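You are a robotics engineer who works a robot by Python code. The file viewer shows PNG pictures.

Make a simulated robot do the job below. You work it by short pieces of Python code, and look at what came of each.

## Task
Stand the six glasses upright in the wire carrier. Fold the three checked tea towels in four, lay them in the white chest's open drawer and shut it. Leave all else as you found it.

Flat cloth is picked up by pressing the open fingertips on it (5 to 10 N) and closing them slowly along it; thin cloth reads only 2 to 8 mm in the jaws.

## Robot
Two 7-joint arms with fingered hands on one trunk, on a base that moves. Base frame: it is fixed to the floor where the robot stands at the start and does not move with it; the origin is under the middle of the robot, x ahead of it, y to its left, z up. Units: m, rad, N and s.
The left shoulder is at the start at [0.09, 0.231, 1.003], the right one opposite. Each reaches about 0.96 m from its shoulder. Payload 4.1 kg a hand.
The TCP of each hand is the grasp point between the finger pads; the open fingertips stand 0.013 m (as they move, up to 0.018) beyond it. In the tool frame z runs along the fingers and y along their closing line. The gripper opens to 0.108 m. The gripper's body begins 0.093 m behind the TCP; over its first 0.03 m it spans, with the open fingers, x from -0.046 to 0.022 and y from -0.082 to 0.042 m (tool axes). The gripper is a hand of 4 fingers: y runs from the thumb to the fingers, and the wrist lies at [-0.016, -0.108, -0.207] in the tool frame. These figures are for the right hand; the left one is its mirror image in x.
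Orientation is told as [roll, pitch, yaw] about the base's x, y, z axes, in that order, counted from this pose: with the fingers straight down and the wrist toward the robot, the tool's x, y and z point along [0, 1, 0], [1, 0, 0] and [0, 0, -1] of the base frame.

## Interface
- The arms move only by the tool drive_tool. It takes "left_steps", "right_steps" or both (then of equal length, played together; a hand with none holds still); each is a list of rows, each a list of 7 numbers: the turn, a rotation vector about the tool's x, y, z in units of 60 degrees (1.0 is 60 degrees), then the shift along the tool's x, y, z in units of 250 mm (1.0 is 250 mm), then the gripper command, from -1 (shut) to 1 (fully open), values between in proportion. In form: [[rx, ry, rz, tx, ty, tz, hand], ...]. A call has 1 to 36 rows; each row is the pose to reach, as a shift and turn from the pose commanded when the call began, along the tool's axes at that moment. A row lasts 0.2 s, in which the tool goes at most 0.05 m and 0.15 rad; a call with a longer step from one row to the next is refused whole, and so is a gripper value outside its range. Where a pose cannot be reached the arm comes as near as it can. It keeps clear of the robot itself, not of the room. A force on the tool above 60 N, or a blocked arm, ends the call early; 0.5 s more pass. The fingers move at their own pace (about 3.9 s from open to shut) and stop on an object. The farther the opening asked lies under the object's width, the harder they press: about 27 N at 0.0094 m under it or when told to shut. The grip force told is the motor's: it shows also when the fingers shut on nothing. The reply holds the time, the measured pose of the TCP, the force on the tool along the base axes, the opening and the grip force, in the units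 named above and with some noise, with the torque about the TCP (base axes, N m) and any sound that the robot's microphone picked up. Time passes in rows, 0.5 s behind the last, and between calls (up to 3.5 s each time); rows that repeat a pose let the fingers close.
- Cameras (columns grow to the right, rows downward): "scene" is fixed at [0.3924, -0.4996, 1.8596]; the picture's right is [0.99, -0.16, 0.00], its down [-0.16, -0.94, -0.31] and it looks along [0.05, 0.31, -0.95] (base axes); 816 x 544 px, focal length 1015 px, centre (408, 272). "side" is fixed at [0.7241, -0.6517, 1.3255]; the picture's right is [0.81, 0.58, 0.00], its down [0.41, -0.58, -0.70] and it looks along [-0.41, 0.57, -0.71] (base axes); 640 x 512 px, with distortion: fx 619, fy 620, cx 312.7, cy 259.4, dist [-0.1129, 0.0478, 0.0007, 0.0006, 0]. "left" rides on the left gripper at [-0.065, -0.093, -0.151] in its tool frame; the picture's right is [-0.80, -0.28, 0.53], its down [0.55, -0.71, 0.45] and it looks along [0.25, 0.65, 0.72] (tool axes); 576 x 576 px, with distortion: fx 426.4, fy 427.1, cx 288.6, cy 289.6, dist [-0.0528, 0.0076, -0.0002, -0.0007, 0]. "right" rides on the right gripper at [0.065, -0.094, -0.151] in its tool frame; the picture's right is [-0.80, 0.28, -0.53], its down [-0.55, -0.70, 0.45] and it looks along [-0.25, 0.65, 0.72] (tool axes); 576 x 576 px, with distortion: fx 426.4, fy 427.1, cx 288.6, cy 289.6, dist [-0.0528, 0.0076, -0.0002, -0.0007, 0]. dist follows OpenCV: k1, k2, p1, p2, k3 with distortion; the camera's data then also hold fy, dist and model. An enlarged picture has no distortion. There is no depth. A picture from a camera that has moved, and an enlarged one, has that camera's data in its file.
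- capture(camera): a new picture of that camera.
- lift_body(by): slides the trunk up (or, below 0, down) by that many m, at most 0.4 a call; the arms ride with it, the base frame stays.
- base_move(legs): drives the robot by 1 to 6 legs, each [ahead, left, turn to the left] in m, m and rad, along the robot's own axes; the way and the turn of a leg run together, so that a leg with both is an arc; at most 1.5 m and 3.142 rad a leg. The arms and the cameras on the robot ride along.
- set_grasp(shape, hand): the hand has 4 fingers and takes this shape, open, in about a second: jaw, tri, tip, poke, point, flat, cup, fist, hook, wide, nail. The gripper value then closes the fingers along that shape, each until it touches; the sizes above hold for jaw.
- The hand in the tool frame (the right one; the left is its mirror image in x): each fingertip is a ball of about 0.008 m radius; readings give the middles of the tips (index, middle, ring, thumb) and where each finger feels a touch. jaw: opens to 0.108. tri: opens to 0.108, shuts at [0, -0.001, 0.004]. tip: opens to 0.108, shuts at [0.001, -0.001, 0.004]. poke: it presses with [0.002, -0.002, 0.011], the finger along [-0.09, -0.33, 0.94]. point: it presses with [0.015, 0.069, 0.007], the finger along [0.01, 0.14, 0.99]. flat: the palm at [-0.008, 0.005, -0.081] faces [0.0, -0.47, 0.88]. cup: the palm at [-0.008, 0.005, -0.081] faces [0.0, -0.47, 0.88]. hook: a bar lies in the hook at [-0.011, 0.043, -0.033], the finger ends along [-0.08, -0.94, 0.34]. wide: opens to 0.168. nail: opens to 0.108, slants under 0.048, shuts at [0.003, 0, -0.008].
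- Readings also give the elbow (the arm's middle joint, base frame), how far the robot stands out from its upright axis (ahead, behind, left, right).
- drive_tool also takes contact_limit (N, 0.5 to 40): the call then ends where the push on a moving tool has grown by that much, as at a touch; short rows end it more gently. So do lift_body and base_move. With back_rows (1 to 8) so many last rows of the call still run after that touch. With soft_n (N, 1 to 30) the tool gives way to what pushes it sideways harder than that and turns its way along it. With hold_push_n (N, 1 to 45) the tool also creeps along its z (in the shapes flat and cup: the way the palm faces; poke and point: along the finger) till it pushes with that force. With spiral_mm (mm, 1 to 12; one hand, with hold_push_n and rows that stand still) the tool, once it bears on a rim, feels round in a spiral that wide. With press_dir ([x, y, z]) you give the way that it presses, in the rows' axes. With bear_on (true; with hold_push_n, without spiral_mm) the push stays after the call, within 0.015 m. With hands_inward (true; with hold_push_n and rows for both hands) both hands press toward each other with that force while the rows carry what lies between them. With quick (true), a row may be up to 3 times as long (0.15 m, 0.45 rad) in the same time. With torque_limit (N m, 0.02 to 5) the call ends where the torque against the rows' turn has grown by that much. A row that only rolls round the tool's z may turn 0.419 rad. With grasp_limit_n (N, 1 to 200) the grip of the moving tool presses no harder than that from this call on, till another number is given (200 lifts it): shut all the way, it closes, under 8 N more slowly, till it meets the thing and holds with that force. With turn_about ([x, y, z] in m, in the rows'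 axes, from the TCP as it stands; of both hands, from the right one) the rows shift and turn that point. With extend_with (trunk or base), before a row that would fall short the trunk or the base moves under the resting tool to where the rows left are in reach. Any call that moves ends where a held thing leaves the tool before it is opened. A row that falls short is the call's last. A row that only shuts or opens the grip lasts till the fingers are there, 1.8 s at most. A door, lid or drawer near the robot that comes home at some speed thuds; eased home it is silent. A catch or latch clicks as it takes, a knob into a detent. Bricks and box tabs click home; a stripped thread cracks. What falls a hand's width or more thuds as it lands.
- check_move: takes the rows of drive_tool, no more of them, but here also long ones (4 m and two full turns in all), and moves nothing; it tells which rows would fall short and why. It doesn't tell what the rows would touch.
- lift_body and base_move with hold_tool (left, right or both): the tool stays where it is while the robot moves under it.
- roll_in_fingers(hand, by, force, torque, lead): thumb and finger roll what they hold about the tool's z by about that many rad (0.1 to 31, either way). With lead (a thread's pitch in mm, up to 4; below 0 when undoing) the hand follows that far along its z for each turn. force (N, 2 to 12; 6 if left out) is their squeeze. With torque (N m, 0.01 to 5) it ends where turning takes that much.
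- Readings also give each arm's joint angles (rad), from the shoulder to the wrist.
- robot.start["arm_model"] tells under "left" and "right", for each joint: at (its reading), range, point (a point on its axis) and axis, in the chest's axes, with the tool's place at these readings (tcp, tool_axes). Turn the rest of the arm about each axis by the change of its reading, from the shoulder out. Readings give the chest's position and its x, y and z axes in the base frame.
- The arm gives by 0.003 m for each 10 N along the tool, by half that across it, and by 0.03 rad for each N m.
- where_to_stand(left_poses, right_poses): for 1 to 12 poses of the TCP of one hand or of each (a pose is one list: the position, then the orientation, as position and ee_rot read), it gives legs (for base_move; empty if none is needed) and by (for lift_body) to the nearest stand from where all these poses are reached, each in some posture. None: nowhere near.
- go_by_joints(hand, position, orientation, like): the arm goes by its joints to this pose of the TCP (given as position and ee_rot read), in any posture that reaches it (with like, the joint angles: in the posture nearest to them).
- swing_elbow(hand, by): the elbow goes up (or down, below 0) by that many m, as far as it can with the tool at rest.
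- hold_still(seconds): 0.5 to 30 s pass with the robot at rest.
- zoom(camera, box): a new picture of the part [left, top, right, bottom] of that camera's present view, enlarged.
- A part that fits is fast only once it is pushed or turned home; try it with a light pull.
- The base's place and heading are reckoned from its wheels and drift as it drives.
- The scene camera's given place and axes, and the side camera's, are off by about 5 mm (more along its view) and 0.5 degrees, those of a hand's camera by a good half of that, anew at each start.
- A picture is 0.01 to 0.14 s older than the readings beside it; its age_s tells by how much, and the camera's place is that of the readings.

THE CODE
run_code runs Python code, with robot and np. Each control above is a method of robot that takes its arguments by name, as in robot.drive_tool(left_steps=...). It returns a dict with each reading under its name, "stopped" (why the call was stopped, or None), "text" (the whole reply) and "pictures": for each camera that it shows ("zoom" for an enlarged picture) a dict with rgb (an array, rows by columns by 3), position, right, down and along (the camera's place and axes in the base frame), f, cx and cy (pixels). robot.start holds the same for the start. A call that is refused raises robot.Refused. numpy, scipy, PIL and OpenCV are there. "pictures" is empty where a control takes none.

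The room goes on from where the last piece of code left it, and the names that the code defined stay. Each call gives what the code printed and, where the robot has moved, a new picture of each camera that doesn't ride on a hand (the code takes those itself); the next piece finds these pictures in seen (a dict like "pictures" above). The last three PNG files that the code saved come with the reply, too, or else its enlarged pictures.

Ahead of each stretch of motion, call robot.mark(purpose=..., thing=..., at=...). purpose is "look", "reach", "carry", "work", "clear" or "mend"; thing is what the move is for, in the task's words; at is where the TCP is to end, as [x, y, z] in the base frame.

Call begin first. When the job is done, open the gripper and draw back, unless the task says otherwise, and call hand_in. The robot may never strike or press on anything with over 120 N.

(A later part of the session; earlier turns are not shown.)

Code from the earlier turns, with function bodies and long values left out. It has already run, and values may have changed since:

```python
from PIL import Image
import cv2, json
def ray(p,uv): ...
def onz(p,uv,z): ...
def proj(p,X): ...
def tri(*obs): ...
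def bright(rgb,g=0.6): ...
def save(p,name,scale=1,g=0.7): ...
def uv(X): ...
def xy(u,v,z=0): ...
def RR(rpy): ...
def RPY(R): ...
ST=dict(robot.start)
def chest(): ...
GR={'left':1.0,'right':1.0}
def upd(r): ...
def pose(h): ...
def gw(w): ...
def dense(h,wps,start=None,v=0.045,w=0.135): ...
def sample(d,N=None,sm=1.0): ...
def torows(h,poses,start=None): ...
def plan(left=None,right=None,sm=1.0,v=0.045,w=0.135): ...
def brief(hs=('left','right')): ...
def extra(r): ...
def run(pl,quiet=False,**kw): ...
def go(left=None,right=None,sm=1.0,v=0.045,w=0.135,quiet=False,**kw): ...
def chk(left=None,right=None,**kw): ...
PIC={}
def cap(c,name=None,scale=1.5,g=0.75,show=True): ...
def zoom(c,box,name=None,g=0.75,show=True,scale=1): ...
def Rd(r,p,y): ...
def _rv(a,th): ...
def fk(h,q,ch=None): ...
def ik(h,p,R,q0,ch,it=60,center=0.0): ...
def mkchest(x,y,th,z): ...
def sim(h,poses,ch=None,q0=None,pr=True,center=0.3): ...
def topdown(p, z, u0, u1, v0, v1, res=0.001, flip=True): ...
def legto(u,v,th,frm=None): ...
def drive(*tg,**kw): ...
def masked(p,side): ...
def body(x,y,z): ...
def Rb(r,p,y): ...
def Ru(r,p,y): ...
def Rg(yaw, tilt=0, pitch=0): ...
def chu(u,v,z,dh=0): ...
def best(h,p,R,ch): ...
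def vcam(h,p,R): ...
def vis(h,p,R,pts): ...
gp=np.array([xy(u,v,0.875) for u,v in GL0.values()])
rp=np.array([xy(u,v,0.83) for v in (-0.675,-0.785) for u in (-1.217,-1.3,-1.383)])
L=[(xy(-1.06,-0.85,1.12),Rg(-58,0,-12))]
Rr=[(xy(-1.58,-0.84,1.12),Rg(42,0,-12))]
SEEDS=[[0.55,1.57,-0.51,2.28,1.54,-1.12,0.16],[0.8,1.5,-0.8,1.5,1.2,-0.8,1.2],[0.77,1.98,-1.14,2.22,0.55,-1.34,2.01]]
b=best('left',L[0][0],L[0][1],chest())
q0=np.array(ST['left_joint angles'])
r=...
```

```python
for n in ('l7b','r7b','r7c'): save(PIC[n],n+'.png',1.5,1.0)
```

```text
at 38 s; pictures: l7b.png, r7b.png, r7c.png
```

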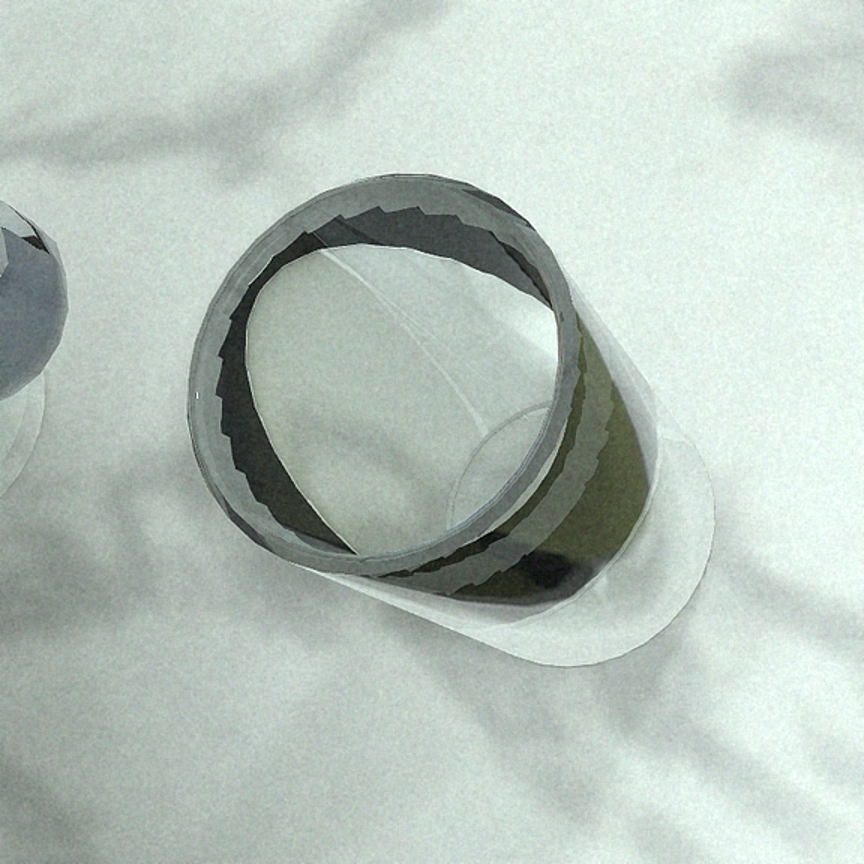

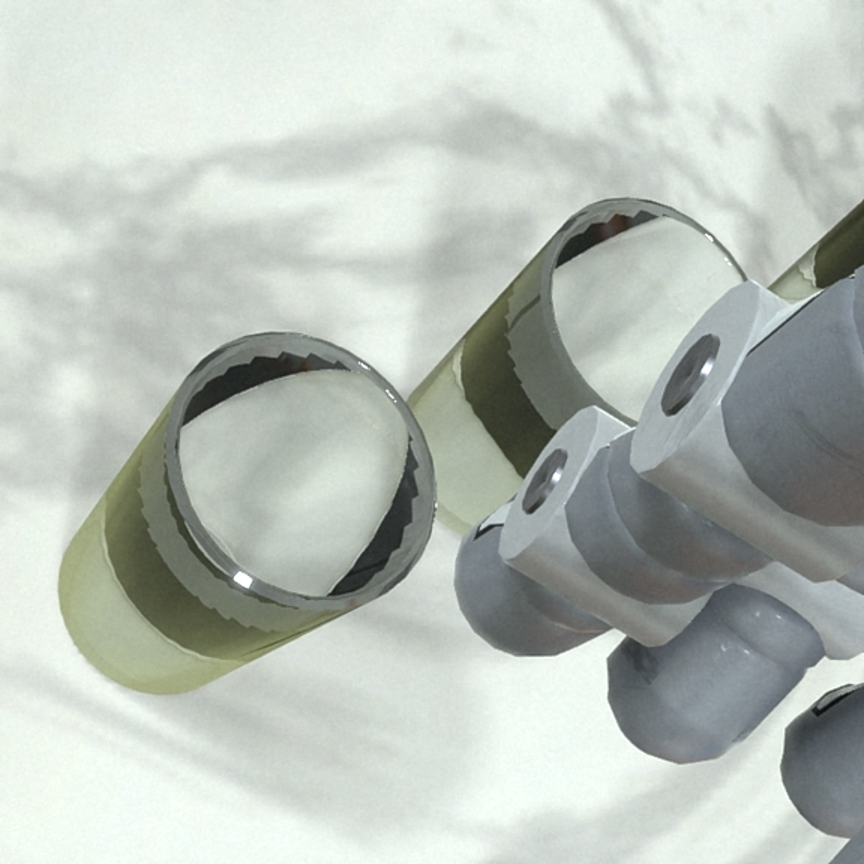

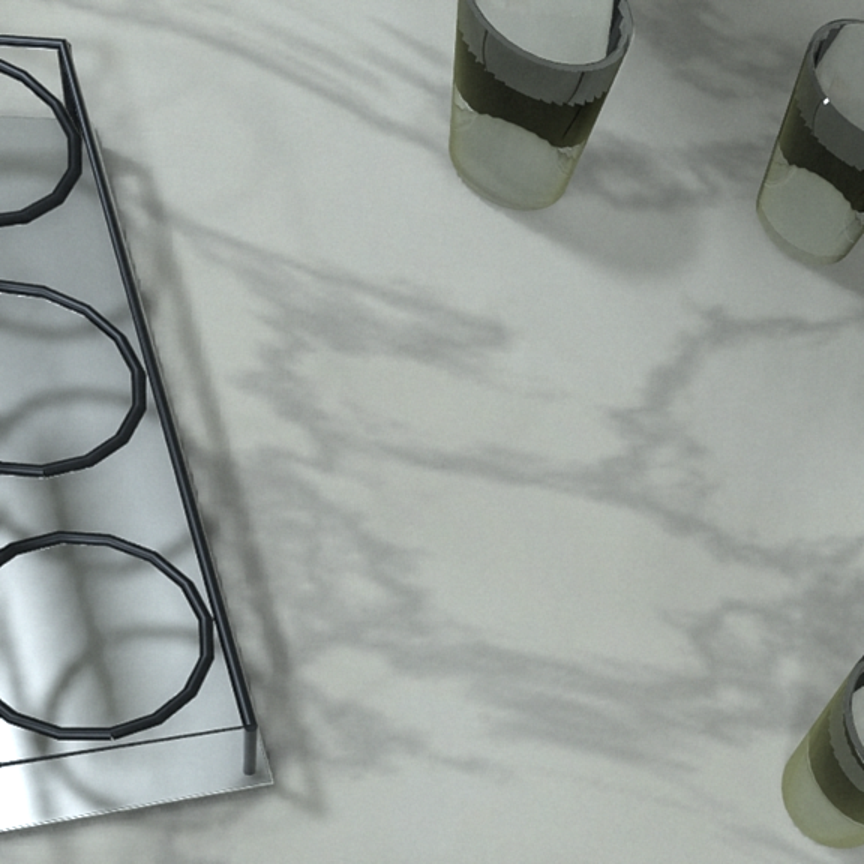

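```python
def circ(p,px,z,s=1.5):
    X=uv(onz(p,np.array(px)/s,z))[:,:2]
    A=np.c_[2*X,np.ones(len(X))];b=(X**2).sum(1);c=np.linalg.lstsq(A,b,rcond=None)[0];r=np.sqrt(c[2]+c[0]**2+c[1]**2)
    return c[:2],r,np.abs(np.linalg.norm(X-c[:2],axis=1)-r).max()
def T2(a,pa,b,pb,s=1.5):
    X,e=tri((PIC[a],np.array(pa)/s),(PIC[b],np.array(pb)/s));return uv(X),e
print('corner Lback',T2('l7c',(516,757),'r7c',(66,43)))
print('corner Rback',T2('l7c',(500,156),'r7c',(250,727)))
print('plate Lback',T2('l7c',(507,807),'r7c',(95,124)))
RIM={('L1','l7b'):[(405,174),(188,410),(340,574),(582,355),(245,253),(530,228),(235,523),(515,508)],
('L1','r7a'):[(103,111),(45,163),(160,255),(219,208),(185,147),(75,217)],
('L2','r7a'):[(440,203),(394,245),(490,334),(535,290),(505,232),(418,300)],
('L3','r7a'):[(745,326),(712,365),(785,445),(825,408),(800,357),(735,420)],
('R1','r7b'):[(275,332),(165,440),(325,611),(437,495),(385,378),(215,565)],
('R1','l7a'):[(660,99),(541,212),(590,258),(712,148),(590,122),(675,218)],
('R2','l7a'):[(395,224),(288,328),(332,374),(435,268),(328,253),(402,337)],
('R3','l7a'):[(135,316),(42,413),(78,455),(168,355),(72,350),(135,422)],
('R2','r7b'):[(625,198),(540,285),(745,275),(700,222),(570,222),(570,385)]}
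for z in (0.865,0.875,0.885):
    print('z',z)
    for (n,c),px in RIM.items(): print(' ',n,c,circ(PIC[c],px,z))
RING={('B1','l7c'):[(640,561),(527,655),(635,739),(746,645),(565,581),(712,580),(557,713),(715,710)],
('B2','l7c'):[(640,339),(520,432),(610,500),(726,405),(558,365),(700,355),(545,480),(690,472)],
('B3','l7c'):[(640,138),(515,225),(590,287),(708,195),(560,162),(688,153),(535,268),(670,258)],
('B3','r7c'):[(75,538),(206,635),(100,733),(0,705),(0,556),(170,568),(178,700)],
('B2','r7c'):[(15,287),(138,385),(40,470),(105,320),(110,447)]}
for z in (0.825,0.835):
    print('z',z)
    for (n,c),px in RING.items(): print(' ',n,c,circ(PIC[c],px,z))
for z in (0.79,): 
    print('bottom',circ(PIC['l7b'],[(715,510),(570,667),(680,620),(690,445),(510,652)],z),circ(PIC['r7b'],[(58,595),(165,693),(85,660),(205,683),(66,558)],z))
```

```text
corner Lback (array([-1.1736, -0.7962,  0.8409]), [0.0004, 0.0004])
corner Rback (array([-1.4088, -0.7949,  0.8378]), [0.0004, 0.0004])
plate Lback (array([-1.168 , -0.8027,  0.7977]), [0.0006, 0.0006])
z 0.865
  L1 l7b (array([-1.1846, -0.95  ]), np.float64(0.03035740935416417), np.float64(0.0004643193333662386))
  L1 r7a (array([-1.1619, -0.9495]), np.float64(0.030417425166966536), np.float64(0.0002202772306907179))
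  L2 r7a (array([-1.1882, -1.0773]), np.float64(0.03130156830931405), np.float64(0.0010172115616041075))
  L3 r7a (array([-1.24  , -1.2148]), np.float64(0.031094484930054123), np.float64(0.001365921712378336))
  R1 r7b (array([-1.4544, -0.9993]), np.float64(0.030643312258142628), np.float64(0.0002350100131018884))
  R1 l7a (array([-1.4745, -0.9983]), np.float64(0.030216610615531544), np.float64(0.0009504097775276873))
  R2 l7a (array([-1.4567, -1.0982]), np.float64(0.029839228962016993), np.float64(0.0005128674192959974))
  R3 l7a (array([-1.4514, -1.2132]), np.float64(0.029609725230317536), np.float64(0.0008994288131097504))
  R2 r7b (array([-1.4371, -1.1005]), np.float64(0.031235141484215415), np.float64(0.0006577617478302107))
z 0.875
  L1 l7b (array([-1.1812, -0.9456]), np.float64(0.029638890789567152), np.float64(0.00045332952665678647))
  L1 r7a (array([-1.1716, -0.9448]), np.float64(0.029699355639904845), np.float64(0.00021507710718909195))
  L2 r7a (array([-1.1972, -1.0696]), np.float64(0.03056262665895037), np.float64(0.000993198068649545))
  L3 r7a (array([-1.2478, -1.2038]), np.float64(0.030360431933596714), np.float64(0.0013336761573209746))
  R1 r7b (array([-1.4571, -0.9934]), np.float64(0.029919910174626845), np.float64(0.00022946209021537656))
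  R1 l7a (array([-1.4643, -0.9927]), np.float64(0.029501424565532505), np.float64(0.0009279148716336214))
  R2 l7a (array([-1.4469, -1.0903]), np.float64(0.029132975022181807), np.float64(0.0005007285453648494))
  R3 l7a (array([-1.4418, -1.2025]), np.float64(0.02890890333142717), np.float64(0.0008781405572278016))
  R2 r7b (array([-1.4403, -1.0923]), np.float64(0.030497767983629097), np.float64(0.0006422338501224437))
z 0.885
  L1 l7b (array([-1.1779, -0.9411]), np.float64(0.028920372224969907), np.float64(0.00044233971994500285))
  L1 r7a (array([-1.1812, -0.9401]), np.float64(0.0289812861128157), np.float64(0.00020987698371895125))
  L2 r7a (array([-1.2063, -1.0619]), np.float64(0.029823685008582467), np.float64(0.0009691845757003326))
  L3 r7a (array([-1.2556, -1.1928]), np.float64(0.029626378937123294), np.float64(0.0013014306022662327))
  R1 r7b (array([-1.4599, -0.9876]), np.float64(0.029196508091091866), np.float64(0.0002239141673450601))
  R1 l7a (array([-1.4541, -0.9871]), np.float64(0.02878623851543841), np.float64(0.000905419965609288))
  R2 l7a (array([-1.4372, -1.0823]), np.float64(0.028426721082227966), np.float64(0.0004885896715527624))
  R3 l7a (array([-1.4321, -1.1918]), np.float64(0.028208081432468918), np.float64(0.0008568523012820774))
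  R2 r7b (array([-1.4434, -1.084 ]), np.float64(0.029760394483062242), np.float64(0.00062670595238562))
z 0.825
  B1 l7c (array([-1.2141, -0.7615]), np.float64(0.031647541241452616), np.float64(0.0008998017084820564))
  B2 l7c (array([-1.299 , -0.7611]), np.float64(0.03130832273705323), np.float64(0.0006049684967375166))
  B3 l7c (array([-1.3838, -0.7605]), np.float64(0.030926598504378), np.float64(0.0005710477501227711))
  B3 r7c (array([-1.3673, -0.7601]), np.float64(0.03128876686407747), np.float64(0.0003455159218524323))
  B2 r7c (array([-1.2816, -0.7604]), np.float64(0.031604838333287255), np.float64(0.000797476445169927))
z 0.835
  B1 l7c (array([-1.2104, -0.7615]), np.float64(0.030963270079475462), np.float64(0.0008803465363954911))
  B2 l7c (array([-1.2935, -0.7611]), np.float64(0.030631386029184863), np.float64(0.0005918880968684079))
  B3 l7c (array([-1.3764, -0.7606]), np.float64(0.03025791529348527), np.float64(0.0005587007717326349))
  B3 r7c (array([-1.3717, -0.7599]), np.float64(0.03061385817418371), np.float64(0.0003380630330959769))
  B2 r7c (array([-1.2878, -0.7602]), np.float64(0.030923111880886027), np.float64(0.0007802746236630978))
bottom (array([-1.1801, -0.9454]), np.float64(0.022396766682449828), np.float64(0.0002272441210822429)) (array([-1.4574, -0.993 ]), np.float64(0.022065073971827137), np.float64(0.00037559051171669536))
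at 38 s; pictures: none, as the robot has not moved
```

```python
def tipsW(h):
    p,R=pose(h);return np.array(ST[h+'_fingertips'])@R.T+p
for h,box in (('right',(200,230,400,576)),('left',(176,230,376,576))):
    z=zoom(h,box,h[0]+'tips',show=False);im=bright(z['rgb'],0.8);im=cv2.resize(im,None,fx=2,fy=2,interpolation=cv2.INTER_CUBIC)
    for X in tipsW(h):
        px=proj(z,X);d=np.linalg.norm(X-z['position']);cv2.circle(im,tuple(int(round(a*2+0.5)) for a in px),int(2*z['f']*0.008/d),(255,0,0),1)
    Image.fromarray(im).save(h[0]+'tips.png')
print('handle',[uv(onz(PIC['l7c'],np.array([(852,333)])/1.5,z)).round(4).tolist() for z in (0.93,0.94,0.95,0.96)],'post foot',uv(onz(PIC['l7c'],np.array([(824,785),(766,172)])/1.5,0.797)))
GL={'L1':(-1.179,-0.942),'L2':(-1.204,-1.064),'L3':(-1.2535,-1.196),'R1':(-1.458,-0.989),'R2':(-1.441,-1.085),'R3':(-1.435,-1.195)}
US=(-1.209,-1.291,-1.3735)
cp,cR=chest()
for cz in (1.22,1.27,1.325):
    ch=(np.array([cp[0],cp[1],cz]),cR);print('---',cz)
    for h,s in (('left',-1),('right',1)):
        print(h,'pick',{n:[round(best(h,xy(*GL[n],0.868),Rg(s*y,t*s),ch)[0],2).item() for y,t in ((20,0),(30,-18),(50,-18))] for n in GL})
        print(h,'F',[[round(best(h,xy(u,-0.6535,z),Rg(s*90,-18*s),ch)[0],2).item() for z in (0.87,0.94,1.05)] for u in US],'B',[[round(best(h,xy(u,-0.7605,z),Rg(s*90),ch)[0],2).item() for z in (0.87,0.94,1.0)] for u in US])
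```

```text
handle [[-1.2554, -0.7089, 0.93], [-1.2495, -0.7104, 0.94], [-1.2436, -0.7119, 0.95], [-1.2377, -0.7135, 0.96]] post foot [[-1.1729 -0.7099  0.797 ]
 [-1.4069 -0.7088  0.797 ]]
--- 1.22
left pick {'L1': [0.52, 0.53, 0.5], 'L2': [0.93, 0.85, 0.94], 'L3': [0.46, 0.45, 0.54], 'R1': [0.41, 0.31, 0.41], 'R2': [0.28, 0.16, 0.31], 'R3': [-1.0, -0.85, -0.84]}
left F [[-0.62, -1.49, -1.99], [0.03, -0.52, -1.16], [0.21, 0.1, 0.0]] B [[0.2, 0.12, 0.08], [0.31, 0.23, 0.19], [0.47, 0.39, 0.35]]
right pick {'L1': [0.6, 0.59, 0.59], 'L2': [0.91, 0.83, 0.94], 'L3': [0.75, 0.73, 0.8], 'R1': [0.56, 0.51, 0.53], 'R2': [0.91, 0.85, 0.86], 'R3': [1.01, 1.07, 1.09]}
right F [[-0.56, -1.4, -2.16], [-1.09, -2.35, -1.33], [-1.06, -2.81, -0.55]] B [[0.2, 0.11, 0.07], [0.12, 0.04, 0.0], [0.11, 0.03, 0.0]]
--- 1.27
left pick {'L1': [0.61, 0.62, 0.59], 'L2': [0.88, 0.83, 0.91], 'L3': [-0.17, -0.05, 0.33], 'R1': [0.35, 0.25, 0.36], 'R2': [0.16, -0.08, 0.21], 'R3': [-0.91, -1.2, -0.86]}
left F [[0.01, -0.89, -2.03], [0.13, -0.06, -0.96], [0.31, 0.17, 0.03]] B [[0.28, 0.17, 0.11], [0.39, 0.29, 0.22], [0.55, 0.45, 0.38]]
right pick {'L1': [0.69, 0.63, 0.68], 'L2': [0.86, 0.81, 0.89], 'L3': [0.67, 0.65, 0.73], 'R1': [0.64, 0.6, 0.62], 'R2': [0.99, 0.94, 0.95], 'R3': [0.89, 1.01, 0.98]}
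right F [[0.02, -0.82, -1.96], [-0.27, -1.44, -1.55], [-0.19, -1.46, -0.65]] B [[0.28, 0.17, 0.1], [0.21, 0.1, 0.03], [0.19, 0.08, 0.02]]
--- 1.325
left pick {'L1': [0.73, 0.74, 0.71], 'L2': [0.82, 0.76, 0.85], 'L3': [-0.38, -0.38, -0.25], 'R1': [0.28, 0.17, 0.29], 'R2': [-0.27, -0.48, -0.14], 'R3': [-1.03, -1.01, -0.9]}
left F [[0.15, -0.15, -1.55], [0.26, 0.1, -0.56], [0.43, 0.28, 0.09]] B [[0.39, 0.25, 0.16], [0.5, 0.37, 0.28], [0.66, 0.53, 0.44]]
right pick {'L1': [0.81, 0.7, 0.8], 'L2': [0.8, 0.74, 0.83], 'L3': [-0.02, 0.47, 0.54], 'R1': [0.75, 0.72, 0.74], 'R2': [1.1, 1.05, 1.06], 'R3': [0.68, 0.84, 0.79]}
right F [[0.16, -0.1, -1.46], [0.1, -0.51, -2.42], [0.12, -0.44, -2.89]] B [[0.39, 0.25, 0.16], [0.33, 0.18, 0.09], [0.36, 0.16, 0.08]]
at 38 s; pictures: rtips.png, ltips.png
```

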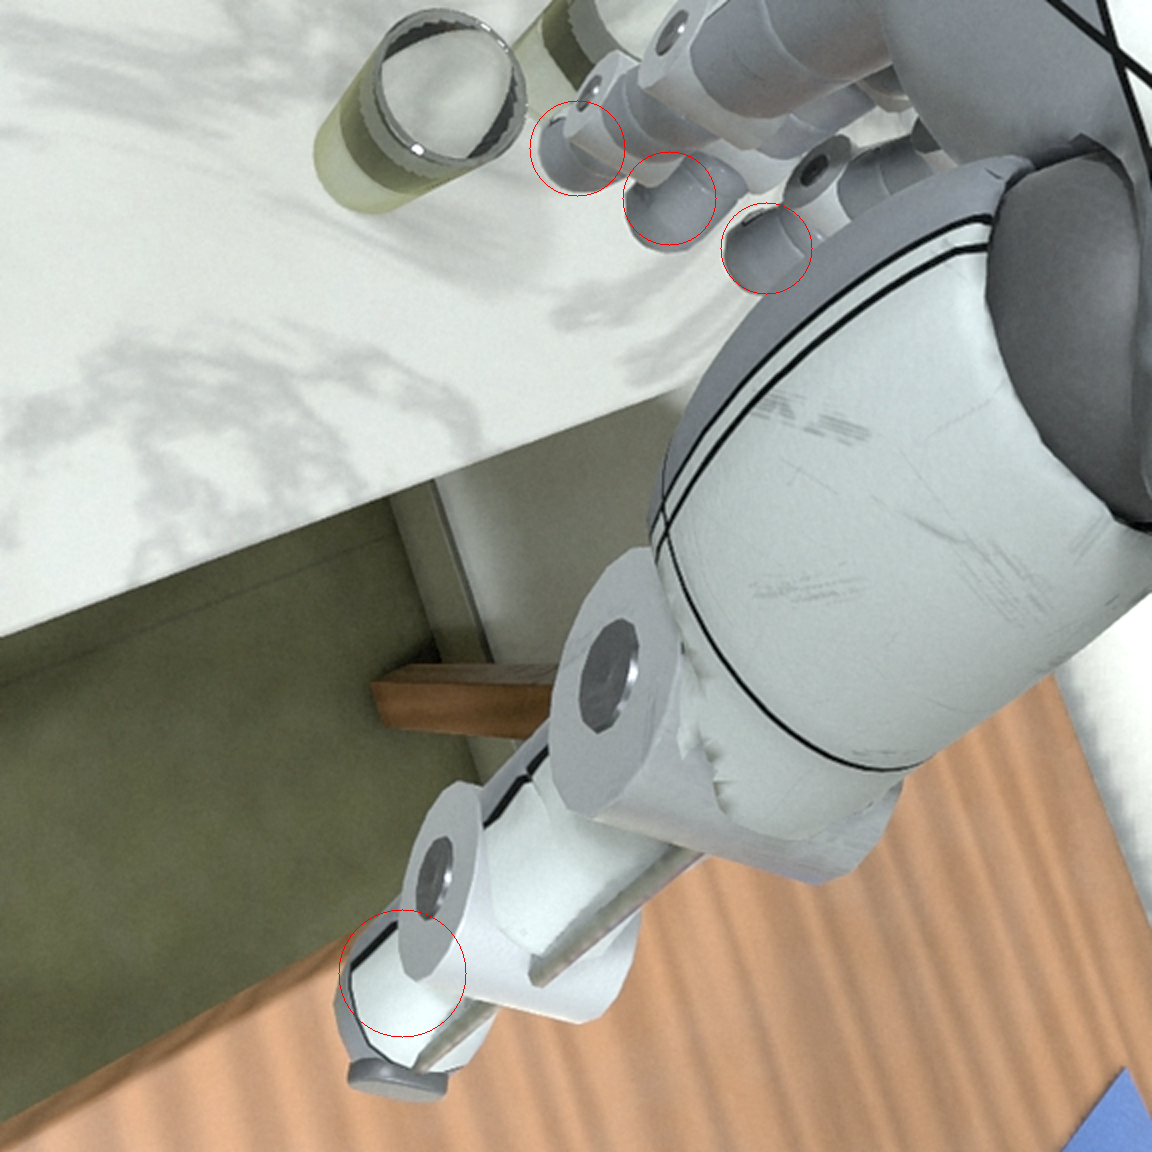

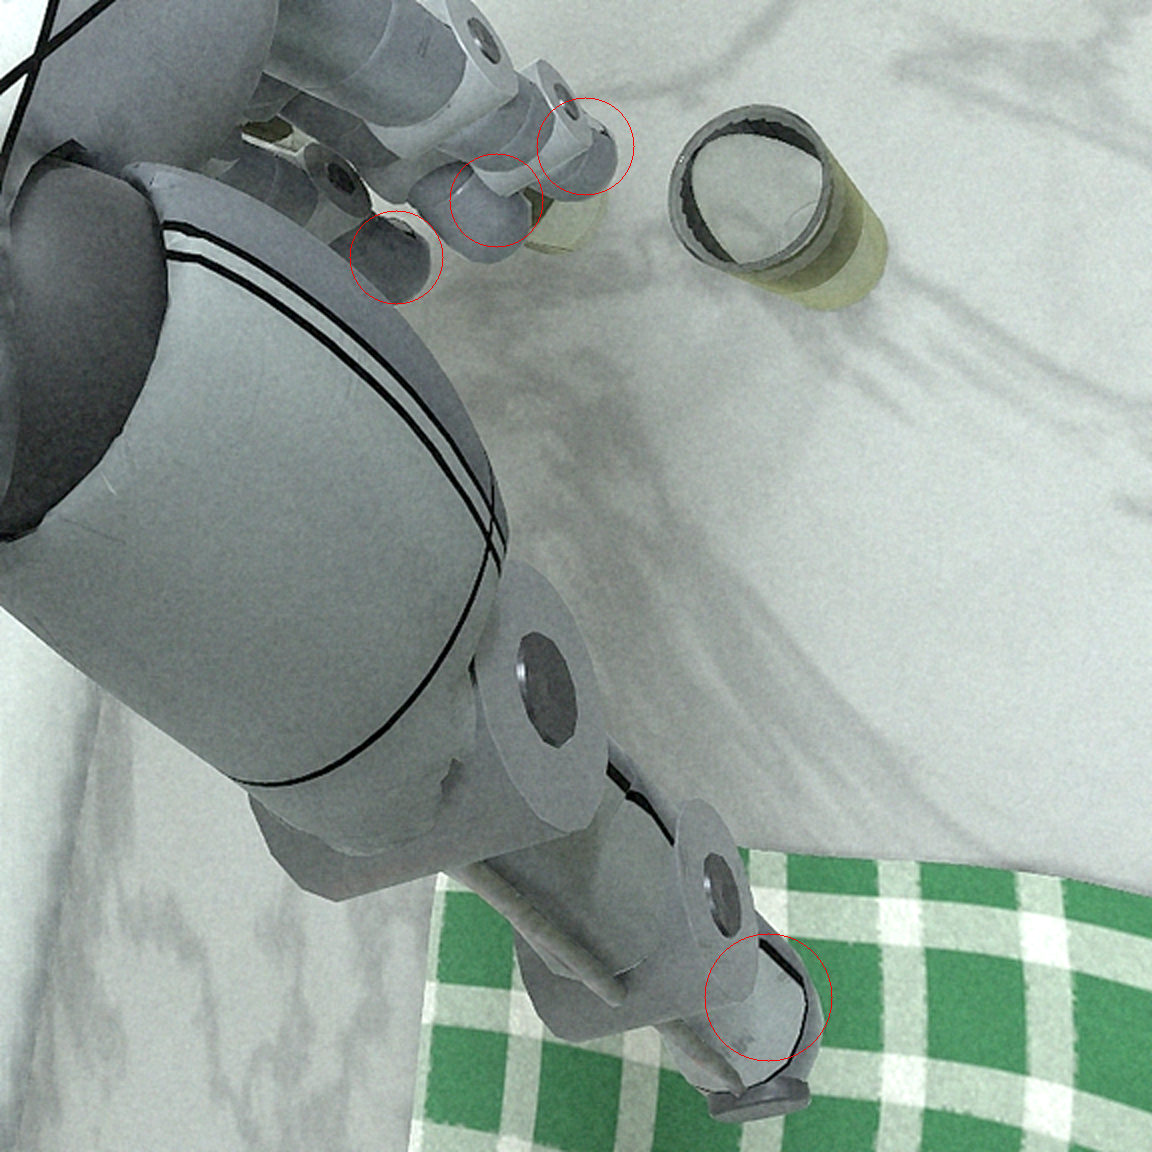

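```python
print('back edge',uv(onz(PIC['r7'],np.array([(442,0),(500,140),(568,292)])/1.5,0.795)), uv(onz(PIC['l7a'],np.array([(143,260),(80,580)])/1.5,0.795)))
robot.mark(purpose='reach',thing='glass (far right)',at=list(map(float,xy(*GL['R3'],0.868))))
r=upd(robot.set_grasp(shape='tri',hand='right'));extra(r);print(ST['right_fingertips'],ST['right_width'])
for n,y,ub in (('R3',45,US[2]),('L3',45,US[1])):
    chk(right=[(xy(*GL[n],0.95),Rg(y)),(xy(*GL[n],0.868),),(xy(*GL[n],0.99),),(xy(ub,-0.7605,0.97),Rg(90)),(xy(ub,-0.7605,0.87),)])
```

```text
back edge [[-0.9581 -1.2896  0.795 ]
 [-1.1649 -1.2898  0.795 ]
 [-1.3679 -1.2995  0.795 ]] [[-1.5814 -1.2777  0.795 ]
 [-1.4206 -1.2804  0.795 ]]
[[0.0095, 0.0608, 0.0045], [-0.01, 0.0627, 0.0035], [-0.0273, -0.0077, -0.0534], [-0.0061, -0.0603, 0.0012]] 0.1054
rows 27 right hand would fall short: row 4, 5, 6, 7, 8, 9, 10, 11, 12, 13, 14, 15, 16, 17, 18, 19, 20, 21, 22, 23, 24, 25, 26, 27 (row 4: joint 1, 2 at its end (1 is at the shoulder); short by 0.039 m and 0.017 rad; another posture of the arm reaches the last pose; with extend_with the robot looks for a place from which the rows are in reach)
right fingertips at the last pose, as now bent (base frame): [[-0.543, -1.411, 0.866], [-0.53, -1.426, 0.866], [-0.573, -1.483, 0.924], [-0.627, -1.501, 0.868]]
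rows 29 right hand would fall short: row 4, 5, 6, 7, 8, 9, 10, 11, 12, 13, 14, 15, 16, 17, 18, 19, 20, 21, 22, 23, 24, 25, 26, 27, 28, 29 (row 4: joint 1, 2 at its end (1 is at the shoulder); short by 0.034 m and 0.017 rad; another posture of the arm reaches the last pose; with extend_with the robot looks for a place from which the rows are in reach)
right fingertips at the last pose, as now bent (base frame): [[-0.479, -1.359, 0.866], [-0.466, -1.373, 0.866], [-0.509, -1.431, 0.924], [-0.563, -1.449, 0.868]]
at 39 s; pictures: scene, side
```

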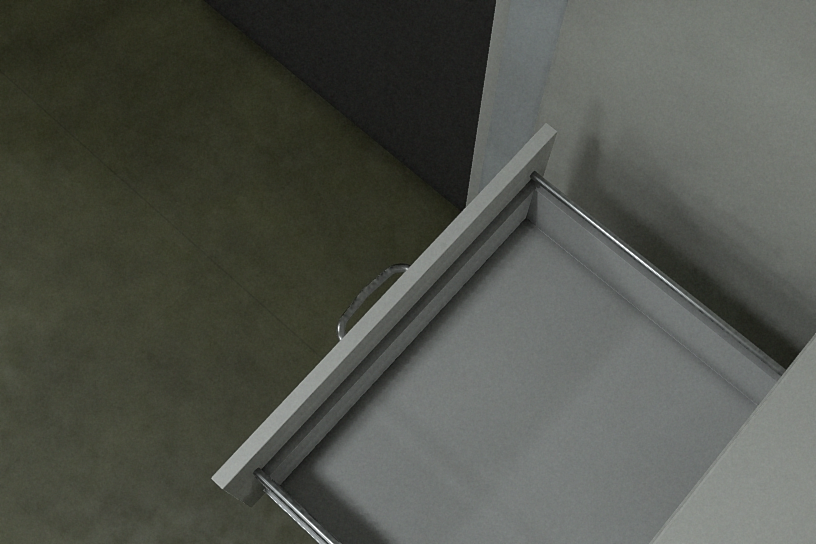

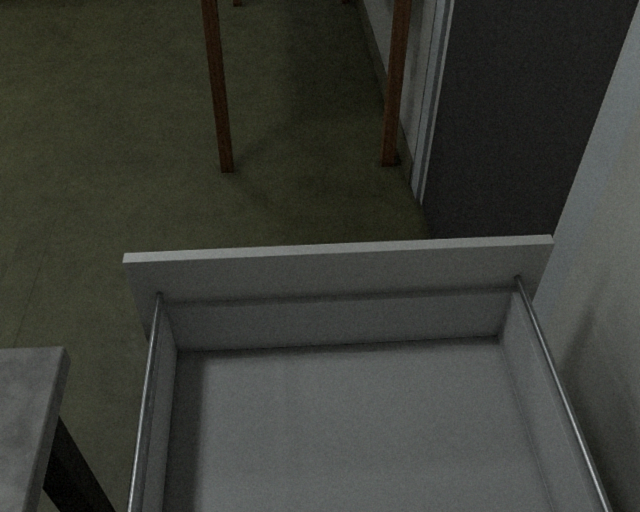

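```python
def jplan(h,p,R,seed=None):
    if seed is None: b=best(h,p,R,chest());q1=b[1];mg=b[0]
    else: q1,e,mg,_=ik(h,p,R,seed,chest(),center=0.3)
    q0=np.array(ST[h+'_joint angles']);print('q',q1.round(2),'margin %.2f'%mg)
    print(np.array([np.r_[uv(fk(h,q0+(q1-q0)*t,chest())[0]),uv(fk(h,q0+(q1-q0)*t,chest())[2][3])] for t in np.linspace(0,1,7)]).round(3))
    return q1
def jgo(h,p,R,q1):
    r=upd(robot.go_by_joints(hand=h,position=list(map(float,p)),orientation=list(map(float,RPY(R))),like=list(map(float,q1))));extra(r);brief((h,));return r
pj=xy(-1.45,-1.1,1.02);q1=jplan('right',pj,Rg(45),seed=[1.12,1.15,-1.0,2.0,1.38,-1.2,0.4])
```

```text
q [ 1.    0.9  -0.96  1.48  1.36 -0.93 -0.08] margin 1.04
[[-1.578 -0.837  1.123 -1.684 -0.568  1.588]
 [-1.697 -0.922  1.203 -1.755 -0.489  1.552]
 [-1.806 -0.954  1.222 -1.808 -0.45   1.474]
 [-1.85  -0.981  1.167 -1.833 -0.465  1.377]
 [-1.793 -1.03   1.082 -1.822 -0.529  1.292]
 [-1.645 -1.082  1.025 -1.772 -0.625  1.242]
 [-1.45  -1.1    1.02  -1.683 -0.724  1.238]]
at 39 s; pictures: none, as the robot has not moved
```

```python
jgo('right',pj,Rg(45),q1)
cap('right','r8')
for n,y,ub in (('R3',45,US[2]),('L3',45,US[1])):
    chk(right=[(xy(*GL[n],0.95),Rg(y)),(xy(*GL[n],0.868),),(xy(*GL[n],0.99),),(xy(ub,-0.7605,0.97),Rg(90)),(xy(ub,-0.7605,0.87),)])
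```

```text
t=42.1 stopped=None base=[-0.7315, -1.0347, -0.87] chestz=1.3252
 right: xyz=[-0.4307, -1.767, 1.0202] uv=[-1.4495, -1.0985, 1.0202] rpy=[-0.002, 0.005, -0.098] F=[0.7, -0.6, 1.3] w=0.1054 gf=0.0 q=[0.99, 0.904, -0.934, 1.501, 1.34, -0.949, -0.072] elbow=[-1.69, -0.72, 1.24]
rows 21 right hand would fall short: row 4, 5, 6 (row 4: the arm is stretched; short by 0.006 m and 0.0 rad; another posture of the arm reaches the last pose; with extend_with the robot looks for a place from which the rows are in reach)
right fingertips at the last pose, as now bent (base frame): [[-0.541, -1.411, 0.866], [-0.528, -1.426, 0.866], [-0.571, -1.483, 0.93], [-0.626, -1.501, 0.867]]
rows 23 right hand would fall short: row 6, 7, 8, 9 (row 6: the arm is stretched; short by 0.006 m and 0.0 rad; another posture of the arm reaches the last pose; with extend_with the robot looks for a place from which the rows are in reach)
right fingertips at the last pose, as now bent (base frame): [[-0.477, -1.36, 0.866], [-0.464, -1.375, 0.866], [-0.507, -1.431, 0.93], [-0.561, -1.449, 0.868]]
at 42 s; pictures: scene, side, r8.png
```

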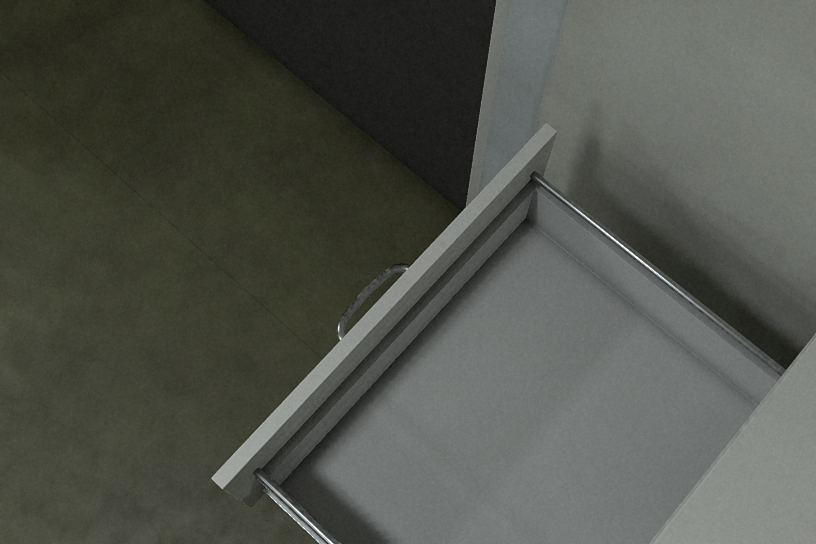

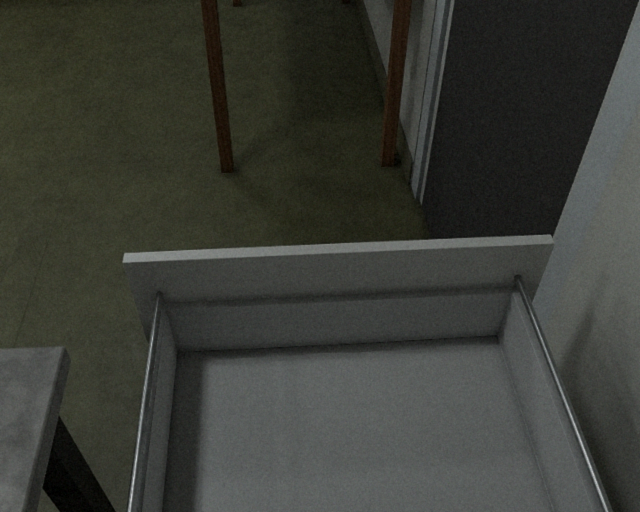

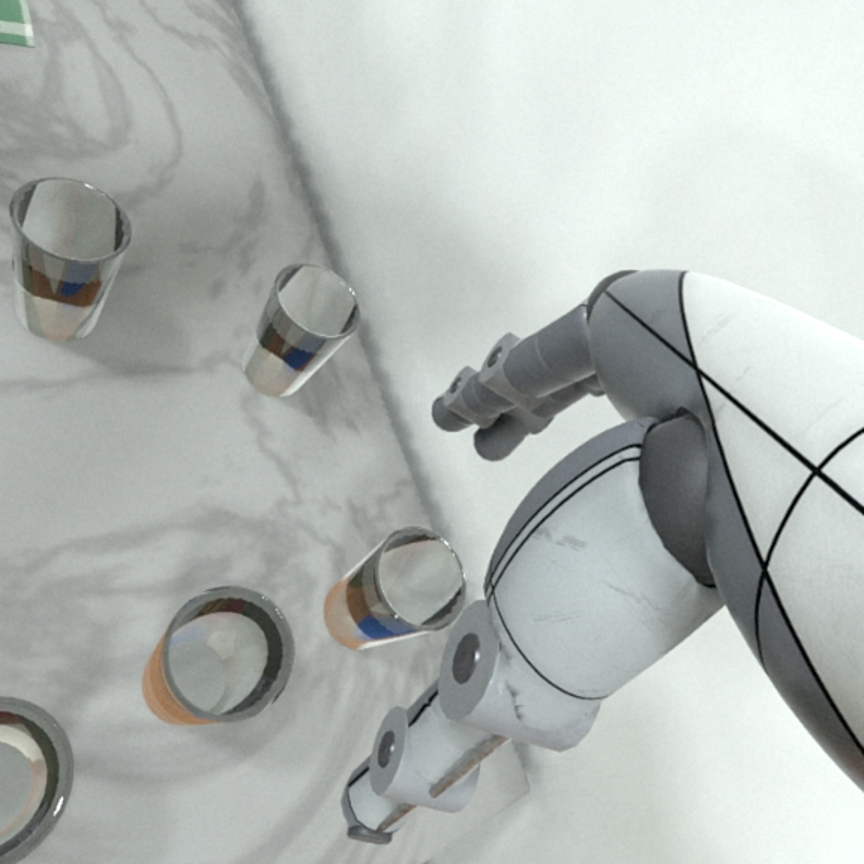

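```python
def rimfit(p,c0,z,r0=0.029,show=None,band=0.004):
    # fit the outer edge of a rim in a top-down rectification
    res=0.0002;H=0.045
    t=topdown(p,z,c0[0]-H,c0[0]+H,c0[1]-H,c0[1]+H,res)
    if show:
        im=bright(t,0.9).copy();n=int(H/res);cv2.circle(im,(n,n),int(r0/res),(255,0,0),1);return im
for n,px in dict(R3=[(420,526),(374,575),(432,632),(467,585),(450,543),(392,614)],R2=[(230,586),(163,655),(228,724),(296,650),(183,605),(275,700),(180,700)],L3=[(305,263),(272,292),(332,339),(361,310),(340,277),(293,322)],L2=[(50,177),(9,212),(88,263),(132,232),(105,192),(35,249)]).items():
    print(n,circ(PIC['r8'],px,0.882),GL[n])
r=upd(robot.lift_body(by=-0.05));extra(r);brief()
z=zoom('right',(150,330,330,510),'z',show=False)
z2=cap('right','r9',show=False)
Image.fromarray(np.hstack([rimfit(z2,GL[n],0.882,show=1) for n in ('R3','L3','L2')])).save('rim.png')
```

```text
R3 (array([-1.4376, -1.1949]), np.float64(0.029911417187505767), np.float64(0.00021062617137072512)) (-1.435, -1.195)
R2 (array([-1.4436, -1.0843]), np.float64(0.029351285799223026), np.float64(0.0006371079008586807)) (-1.441, -1.085)
L3 (array([-1.2543, -1.194 ]), np.float64(0.029506579144020176), np.float64(0.0012044175046541615)) (-1.2535, -1.196)
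L2 (array([-1.2052, -1.0619]), np.float64(0.02938851749369237), np.float64(0.0004926468463206969)) (-1.204, -1.064)
t=43.4 stopped=None base=[-0.7315, -1.0347, -0.87] chestz=1.2764
 left: xyz=[-0.2849, -1.3275, 1.0706] uv=[-1.059, -0.8497, 1.0706] rpy=[0.003, 0.208, -1.899] F=[1.7, 0.2, 0.0] w=0.1078 gf=0.0 q=[1.117, 1.147, -1.009, 2.346, 1.372, -1.225, 0.408] elbow=[-0.69, -0.67, 1.27]
 right: xyz=[-0.4305, -1.7673, 0.9709] uv=[-1.4496, -1.0988, 0.9709] rpy=[0.0, 0.003, -0.1] F=[-1.2, -0.7, -0.1] w=0.1054 gf=0.0 q=[0.984, 0.901, -0.925, 1.497, 1.337, -0.951, -0.075] elbow=[-1.69, -0.72, 1.18]
at 43 s; pictures: scene, side, rim.png
```

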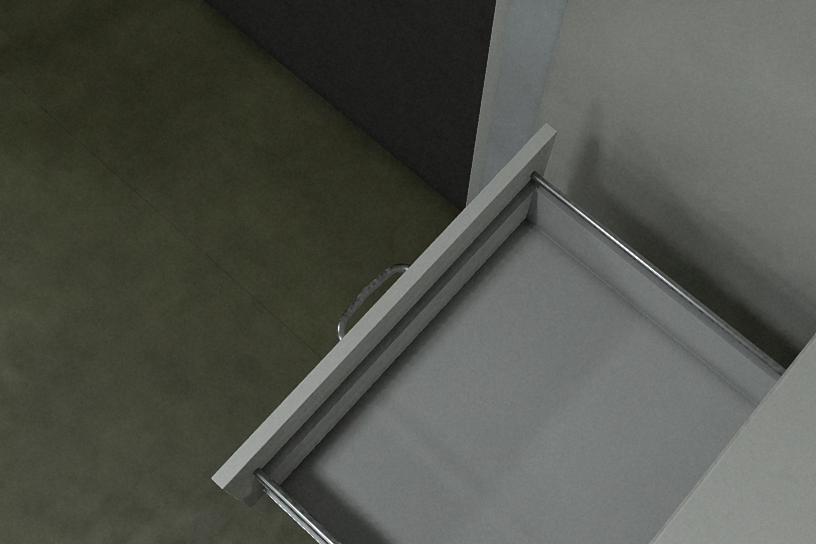

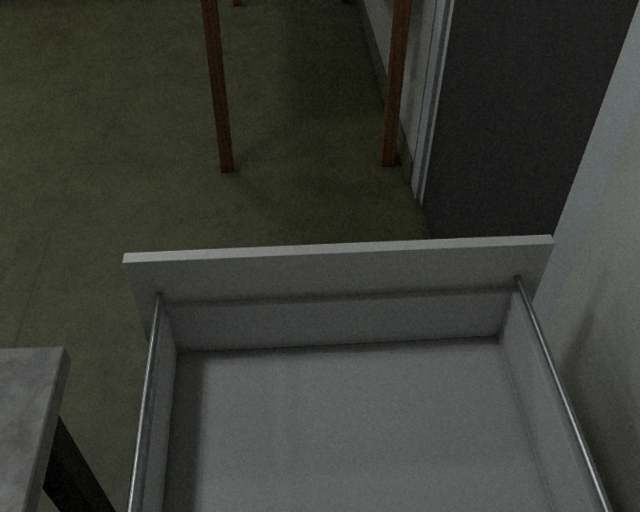

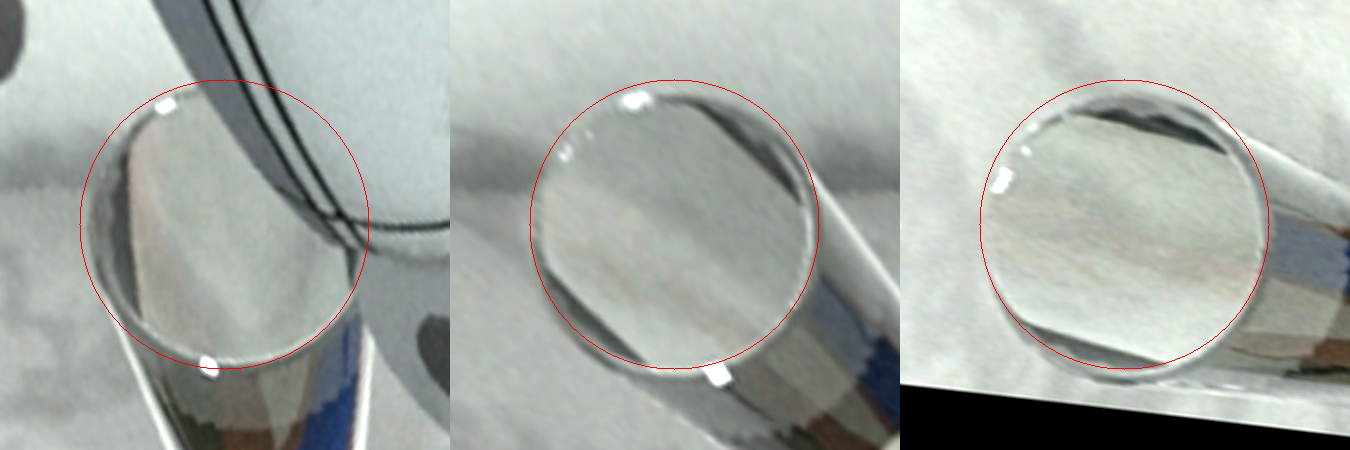

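```python
GL.update(R3=(-1.437,-1.1945),L3=(-1.254,-1.1945),L2=(-1.2045,-1.0625),R2=(-1.4425,-1.0845))
ZG=0.866
def grip(h,g,n=1,**kw):
    p,R=pose(h)
    r=upd(robot.drive_tool(**{h+'_steps':[[0,0,0,0,0,0,float(g)]]*n},**kw));GR[h]=g;extra(r);return r
robot.mark(purpose='reach',thing='glass (far right)',at=list(map(float,xy(*GL['R3'],ZG))))
go(right=[(xy(*GL['R3'],0.925),Rg(45),gw(0.078),0.03),(xy(*GL['R3'],ZG),None,None,0.018)])
cap('right','r')
grip('right',-1,2,grasp_limit_n=10);brief(('right',));print(ST['right_fingertips'])
cap('right','r2_')
```

```text
>> right hand out of reach, approached as far as the arm can: row 8 (row 8: the arm is stretched; short by 0.009 m and 0.0 rad)
  >> right joints allow a turn about the tool's z of: [0.0, 0.0]
t=45.5 stopped=None base=[-0.7315, -1.0347, -0.87] chestz=1.2749
 right: xyz=[-0.358, -1.8358, 0.8727] uv=[-1.4366, -1.1977, 0.8727] rpy=[0.0, -0.002, -0.106] F=[0.3, -0.6, 1.3] w=0.0782 gf=0.0 q=[1.225, 0.374, -0.862, 0.319, 1.607, -0.902, -0.848] elbow=[-1.48, -0.8, 1.18]
  >> left_mean force: [0.95, 0.41, -1.12]
  >> right_mean force: [-0.54, 0.12, 1.72]
  >> right_touch: [[0.0098, 0.022, 0.0046], [-0.0077, 0.0191, 0.0037], -, [-0.0014, -0.0322, 0.0028]]
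  >> right joints allow a turn about the tool's z of: [0.0, 0.0]
t=48.4 stopped=None base=[-0.7315, -1.0347, -0.87] chestz=1.2749
 right: xyz=[-0.3579, -1.8354, 0.8727] uv=[-1.4362, -1.1975, 0.8727] rpy=[0.0, 0.0, -0.106] F=[-0.7, 0.1, 2.3] w=0.0434 gf=9.8 q=[1.23, 0.368, -0.86, 0.305, 1.611, -0.904, -0.857] elbow=[-1.48, -0.8, 1.19]
[[0.0094, 0.0266, 0.0051], [-0.0095, 0.0237, 0.0036], [-0.0271, -0.0069, -0.0676], [-0.0039, -0.0372, 0.0026]]
at 48 s; pictures: scene, side, r.png, r2_.png
```

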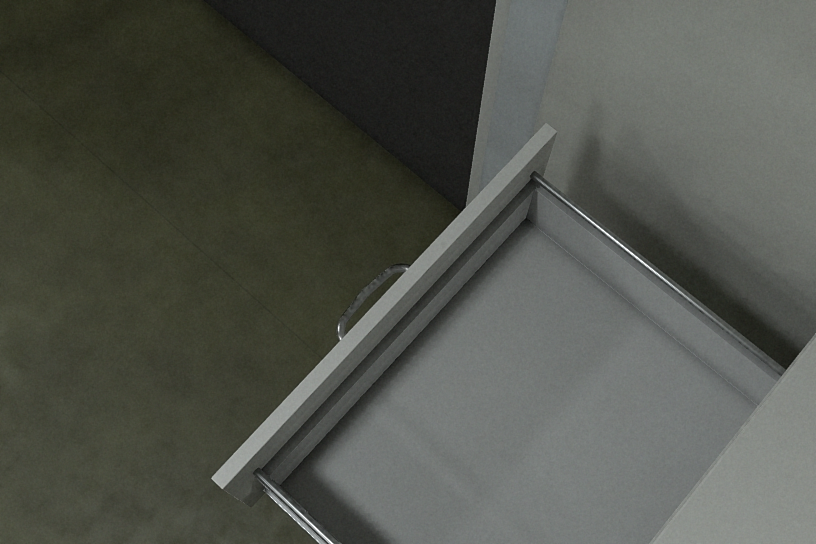

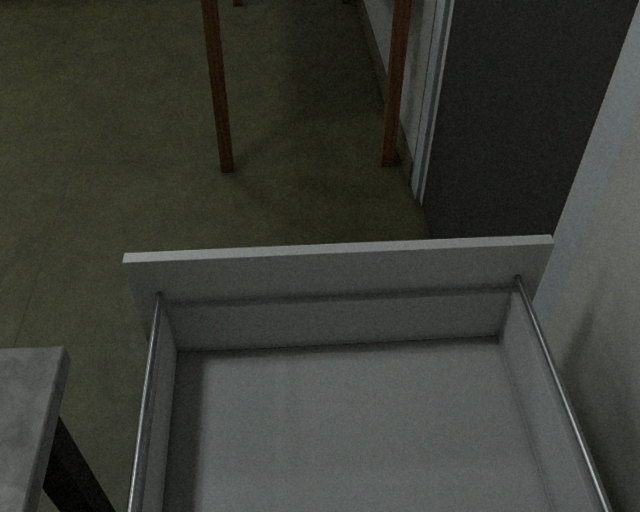

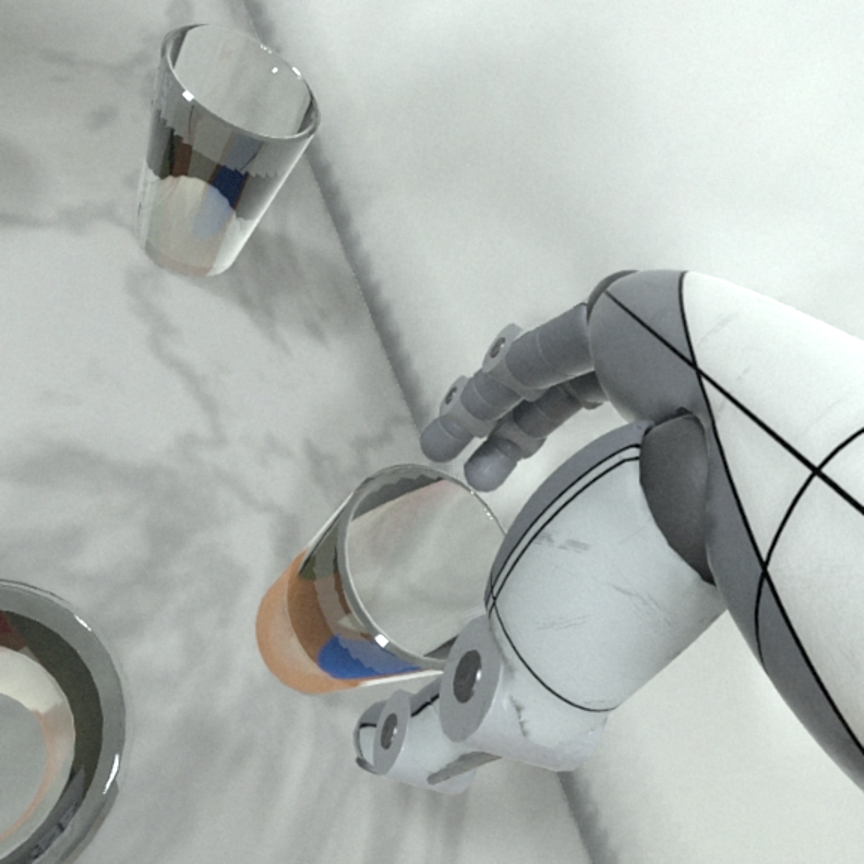

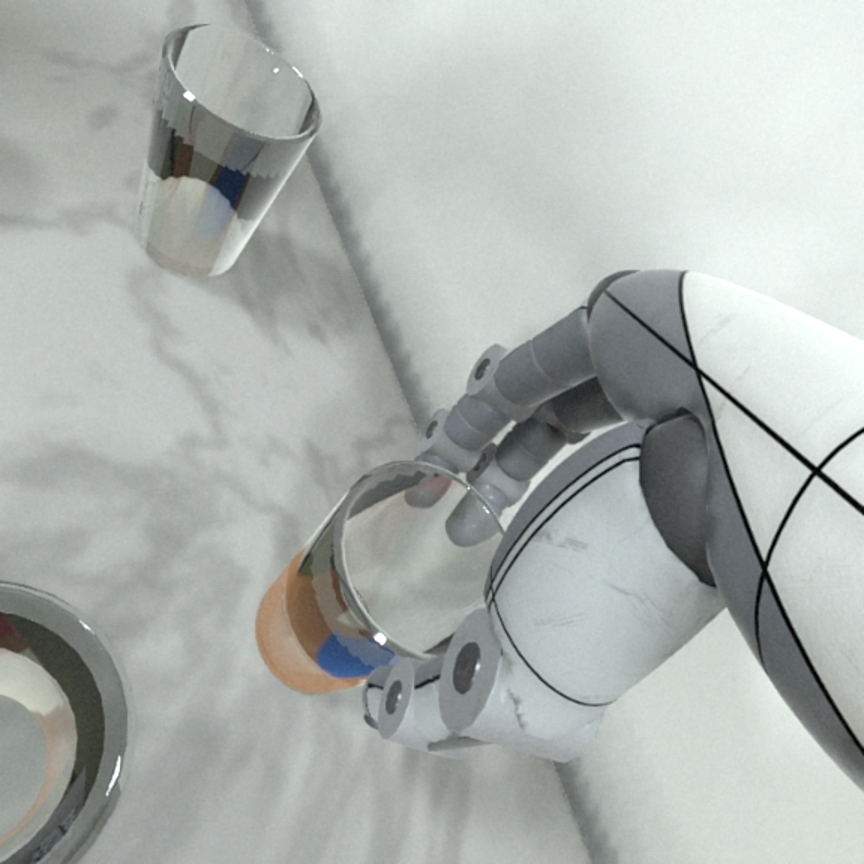

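```python
c,rr,e=circ(PIC['r2_'],[(405,460),(333,545),(360,478),(470,482),(358,620),(425,657)],0.882);print(c,rr,e)
p,R=pose('right');OFF=R.T@(xy(*c,0.882)-p);print('rim centre in tool',OFF)
OFF=np.array([(OFF[0]+0.003)/2,(OFF[1]-0.005)/2,OFF[2]])
def tcp_for(c,zrim,R,off): return xy(*c,zrim)-R@off
B={i+1:(u,-0.7605) for i,u in enumerate(US)}
W=[(xy(-1.435,-1.18,0.985),None,None,0.03),(tcp_for((US[2],-0.80),1.0,Rg(90),OFF),Rg(88)),(tcp_for(B[3],0.945,Rg(90),OFF),Rg(90),None,0.025)]
r=chk(right=W+[(tcp_for(B[3],0.884,Rg(90),OFF),)])
if 'would fall short' not in r['text']:
    robot.mark(purpose='carry',thing='glass (far right)',at=list(map(float,tcp_for(B[3],0.884,Rg(90),OFF))))
    go(right=W)
    cap('right','r');zoom('left',(426,60,576,210),'l',scale=1.5)
```

```text
[-1.435  -1.1933] 0.029311943220644215 0.0009744861036127365
rim centre in tool [ 0.0038 -0.0021 -0.0093]
rows 18 every row is in reach
right fingertips at the last pose, as now bent (base frame): [[-0.569, -1.43, 0.87], [-0.559, -1.448, 0.871], [-0.572, -1.481, 0.943], [-0.61, -1.482, 0.872]]
  >> right_touch: [[0.0087, 0.0216, 0.0043], [-0.0065, 0.0197, 0.0041], -, [-0.0008, -0.0324, 0.0033]]
  >> right joints allow a turn about the tool's z of: [0.349, -3.491]
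t=52.8 stopped=None base=[-0.7315, -1.0347, -0.87] chestz=1.2744
 right: xyz=[-0.5838, -1.4556, 0.936] uv=[-1.3717, -0.7603, 0.936] rpy=[-0.002, -0.003, 0.686] F=[0.2, 0.0, -0.7] w=0.0434 gf=9.8 q=[0.637, 1.176, -0.951, 2.433, 1.335, -0.946, -0.309] elbow=[-1.78, -0.6, 1.17]
at 53 s; pictures: scene, side, r.png, l.png
```

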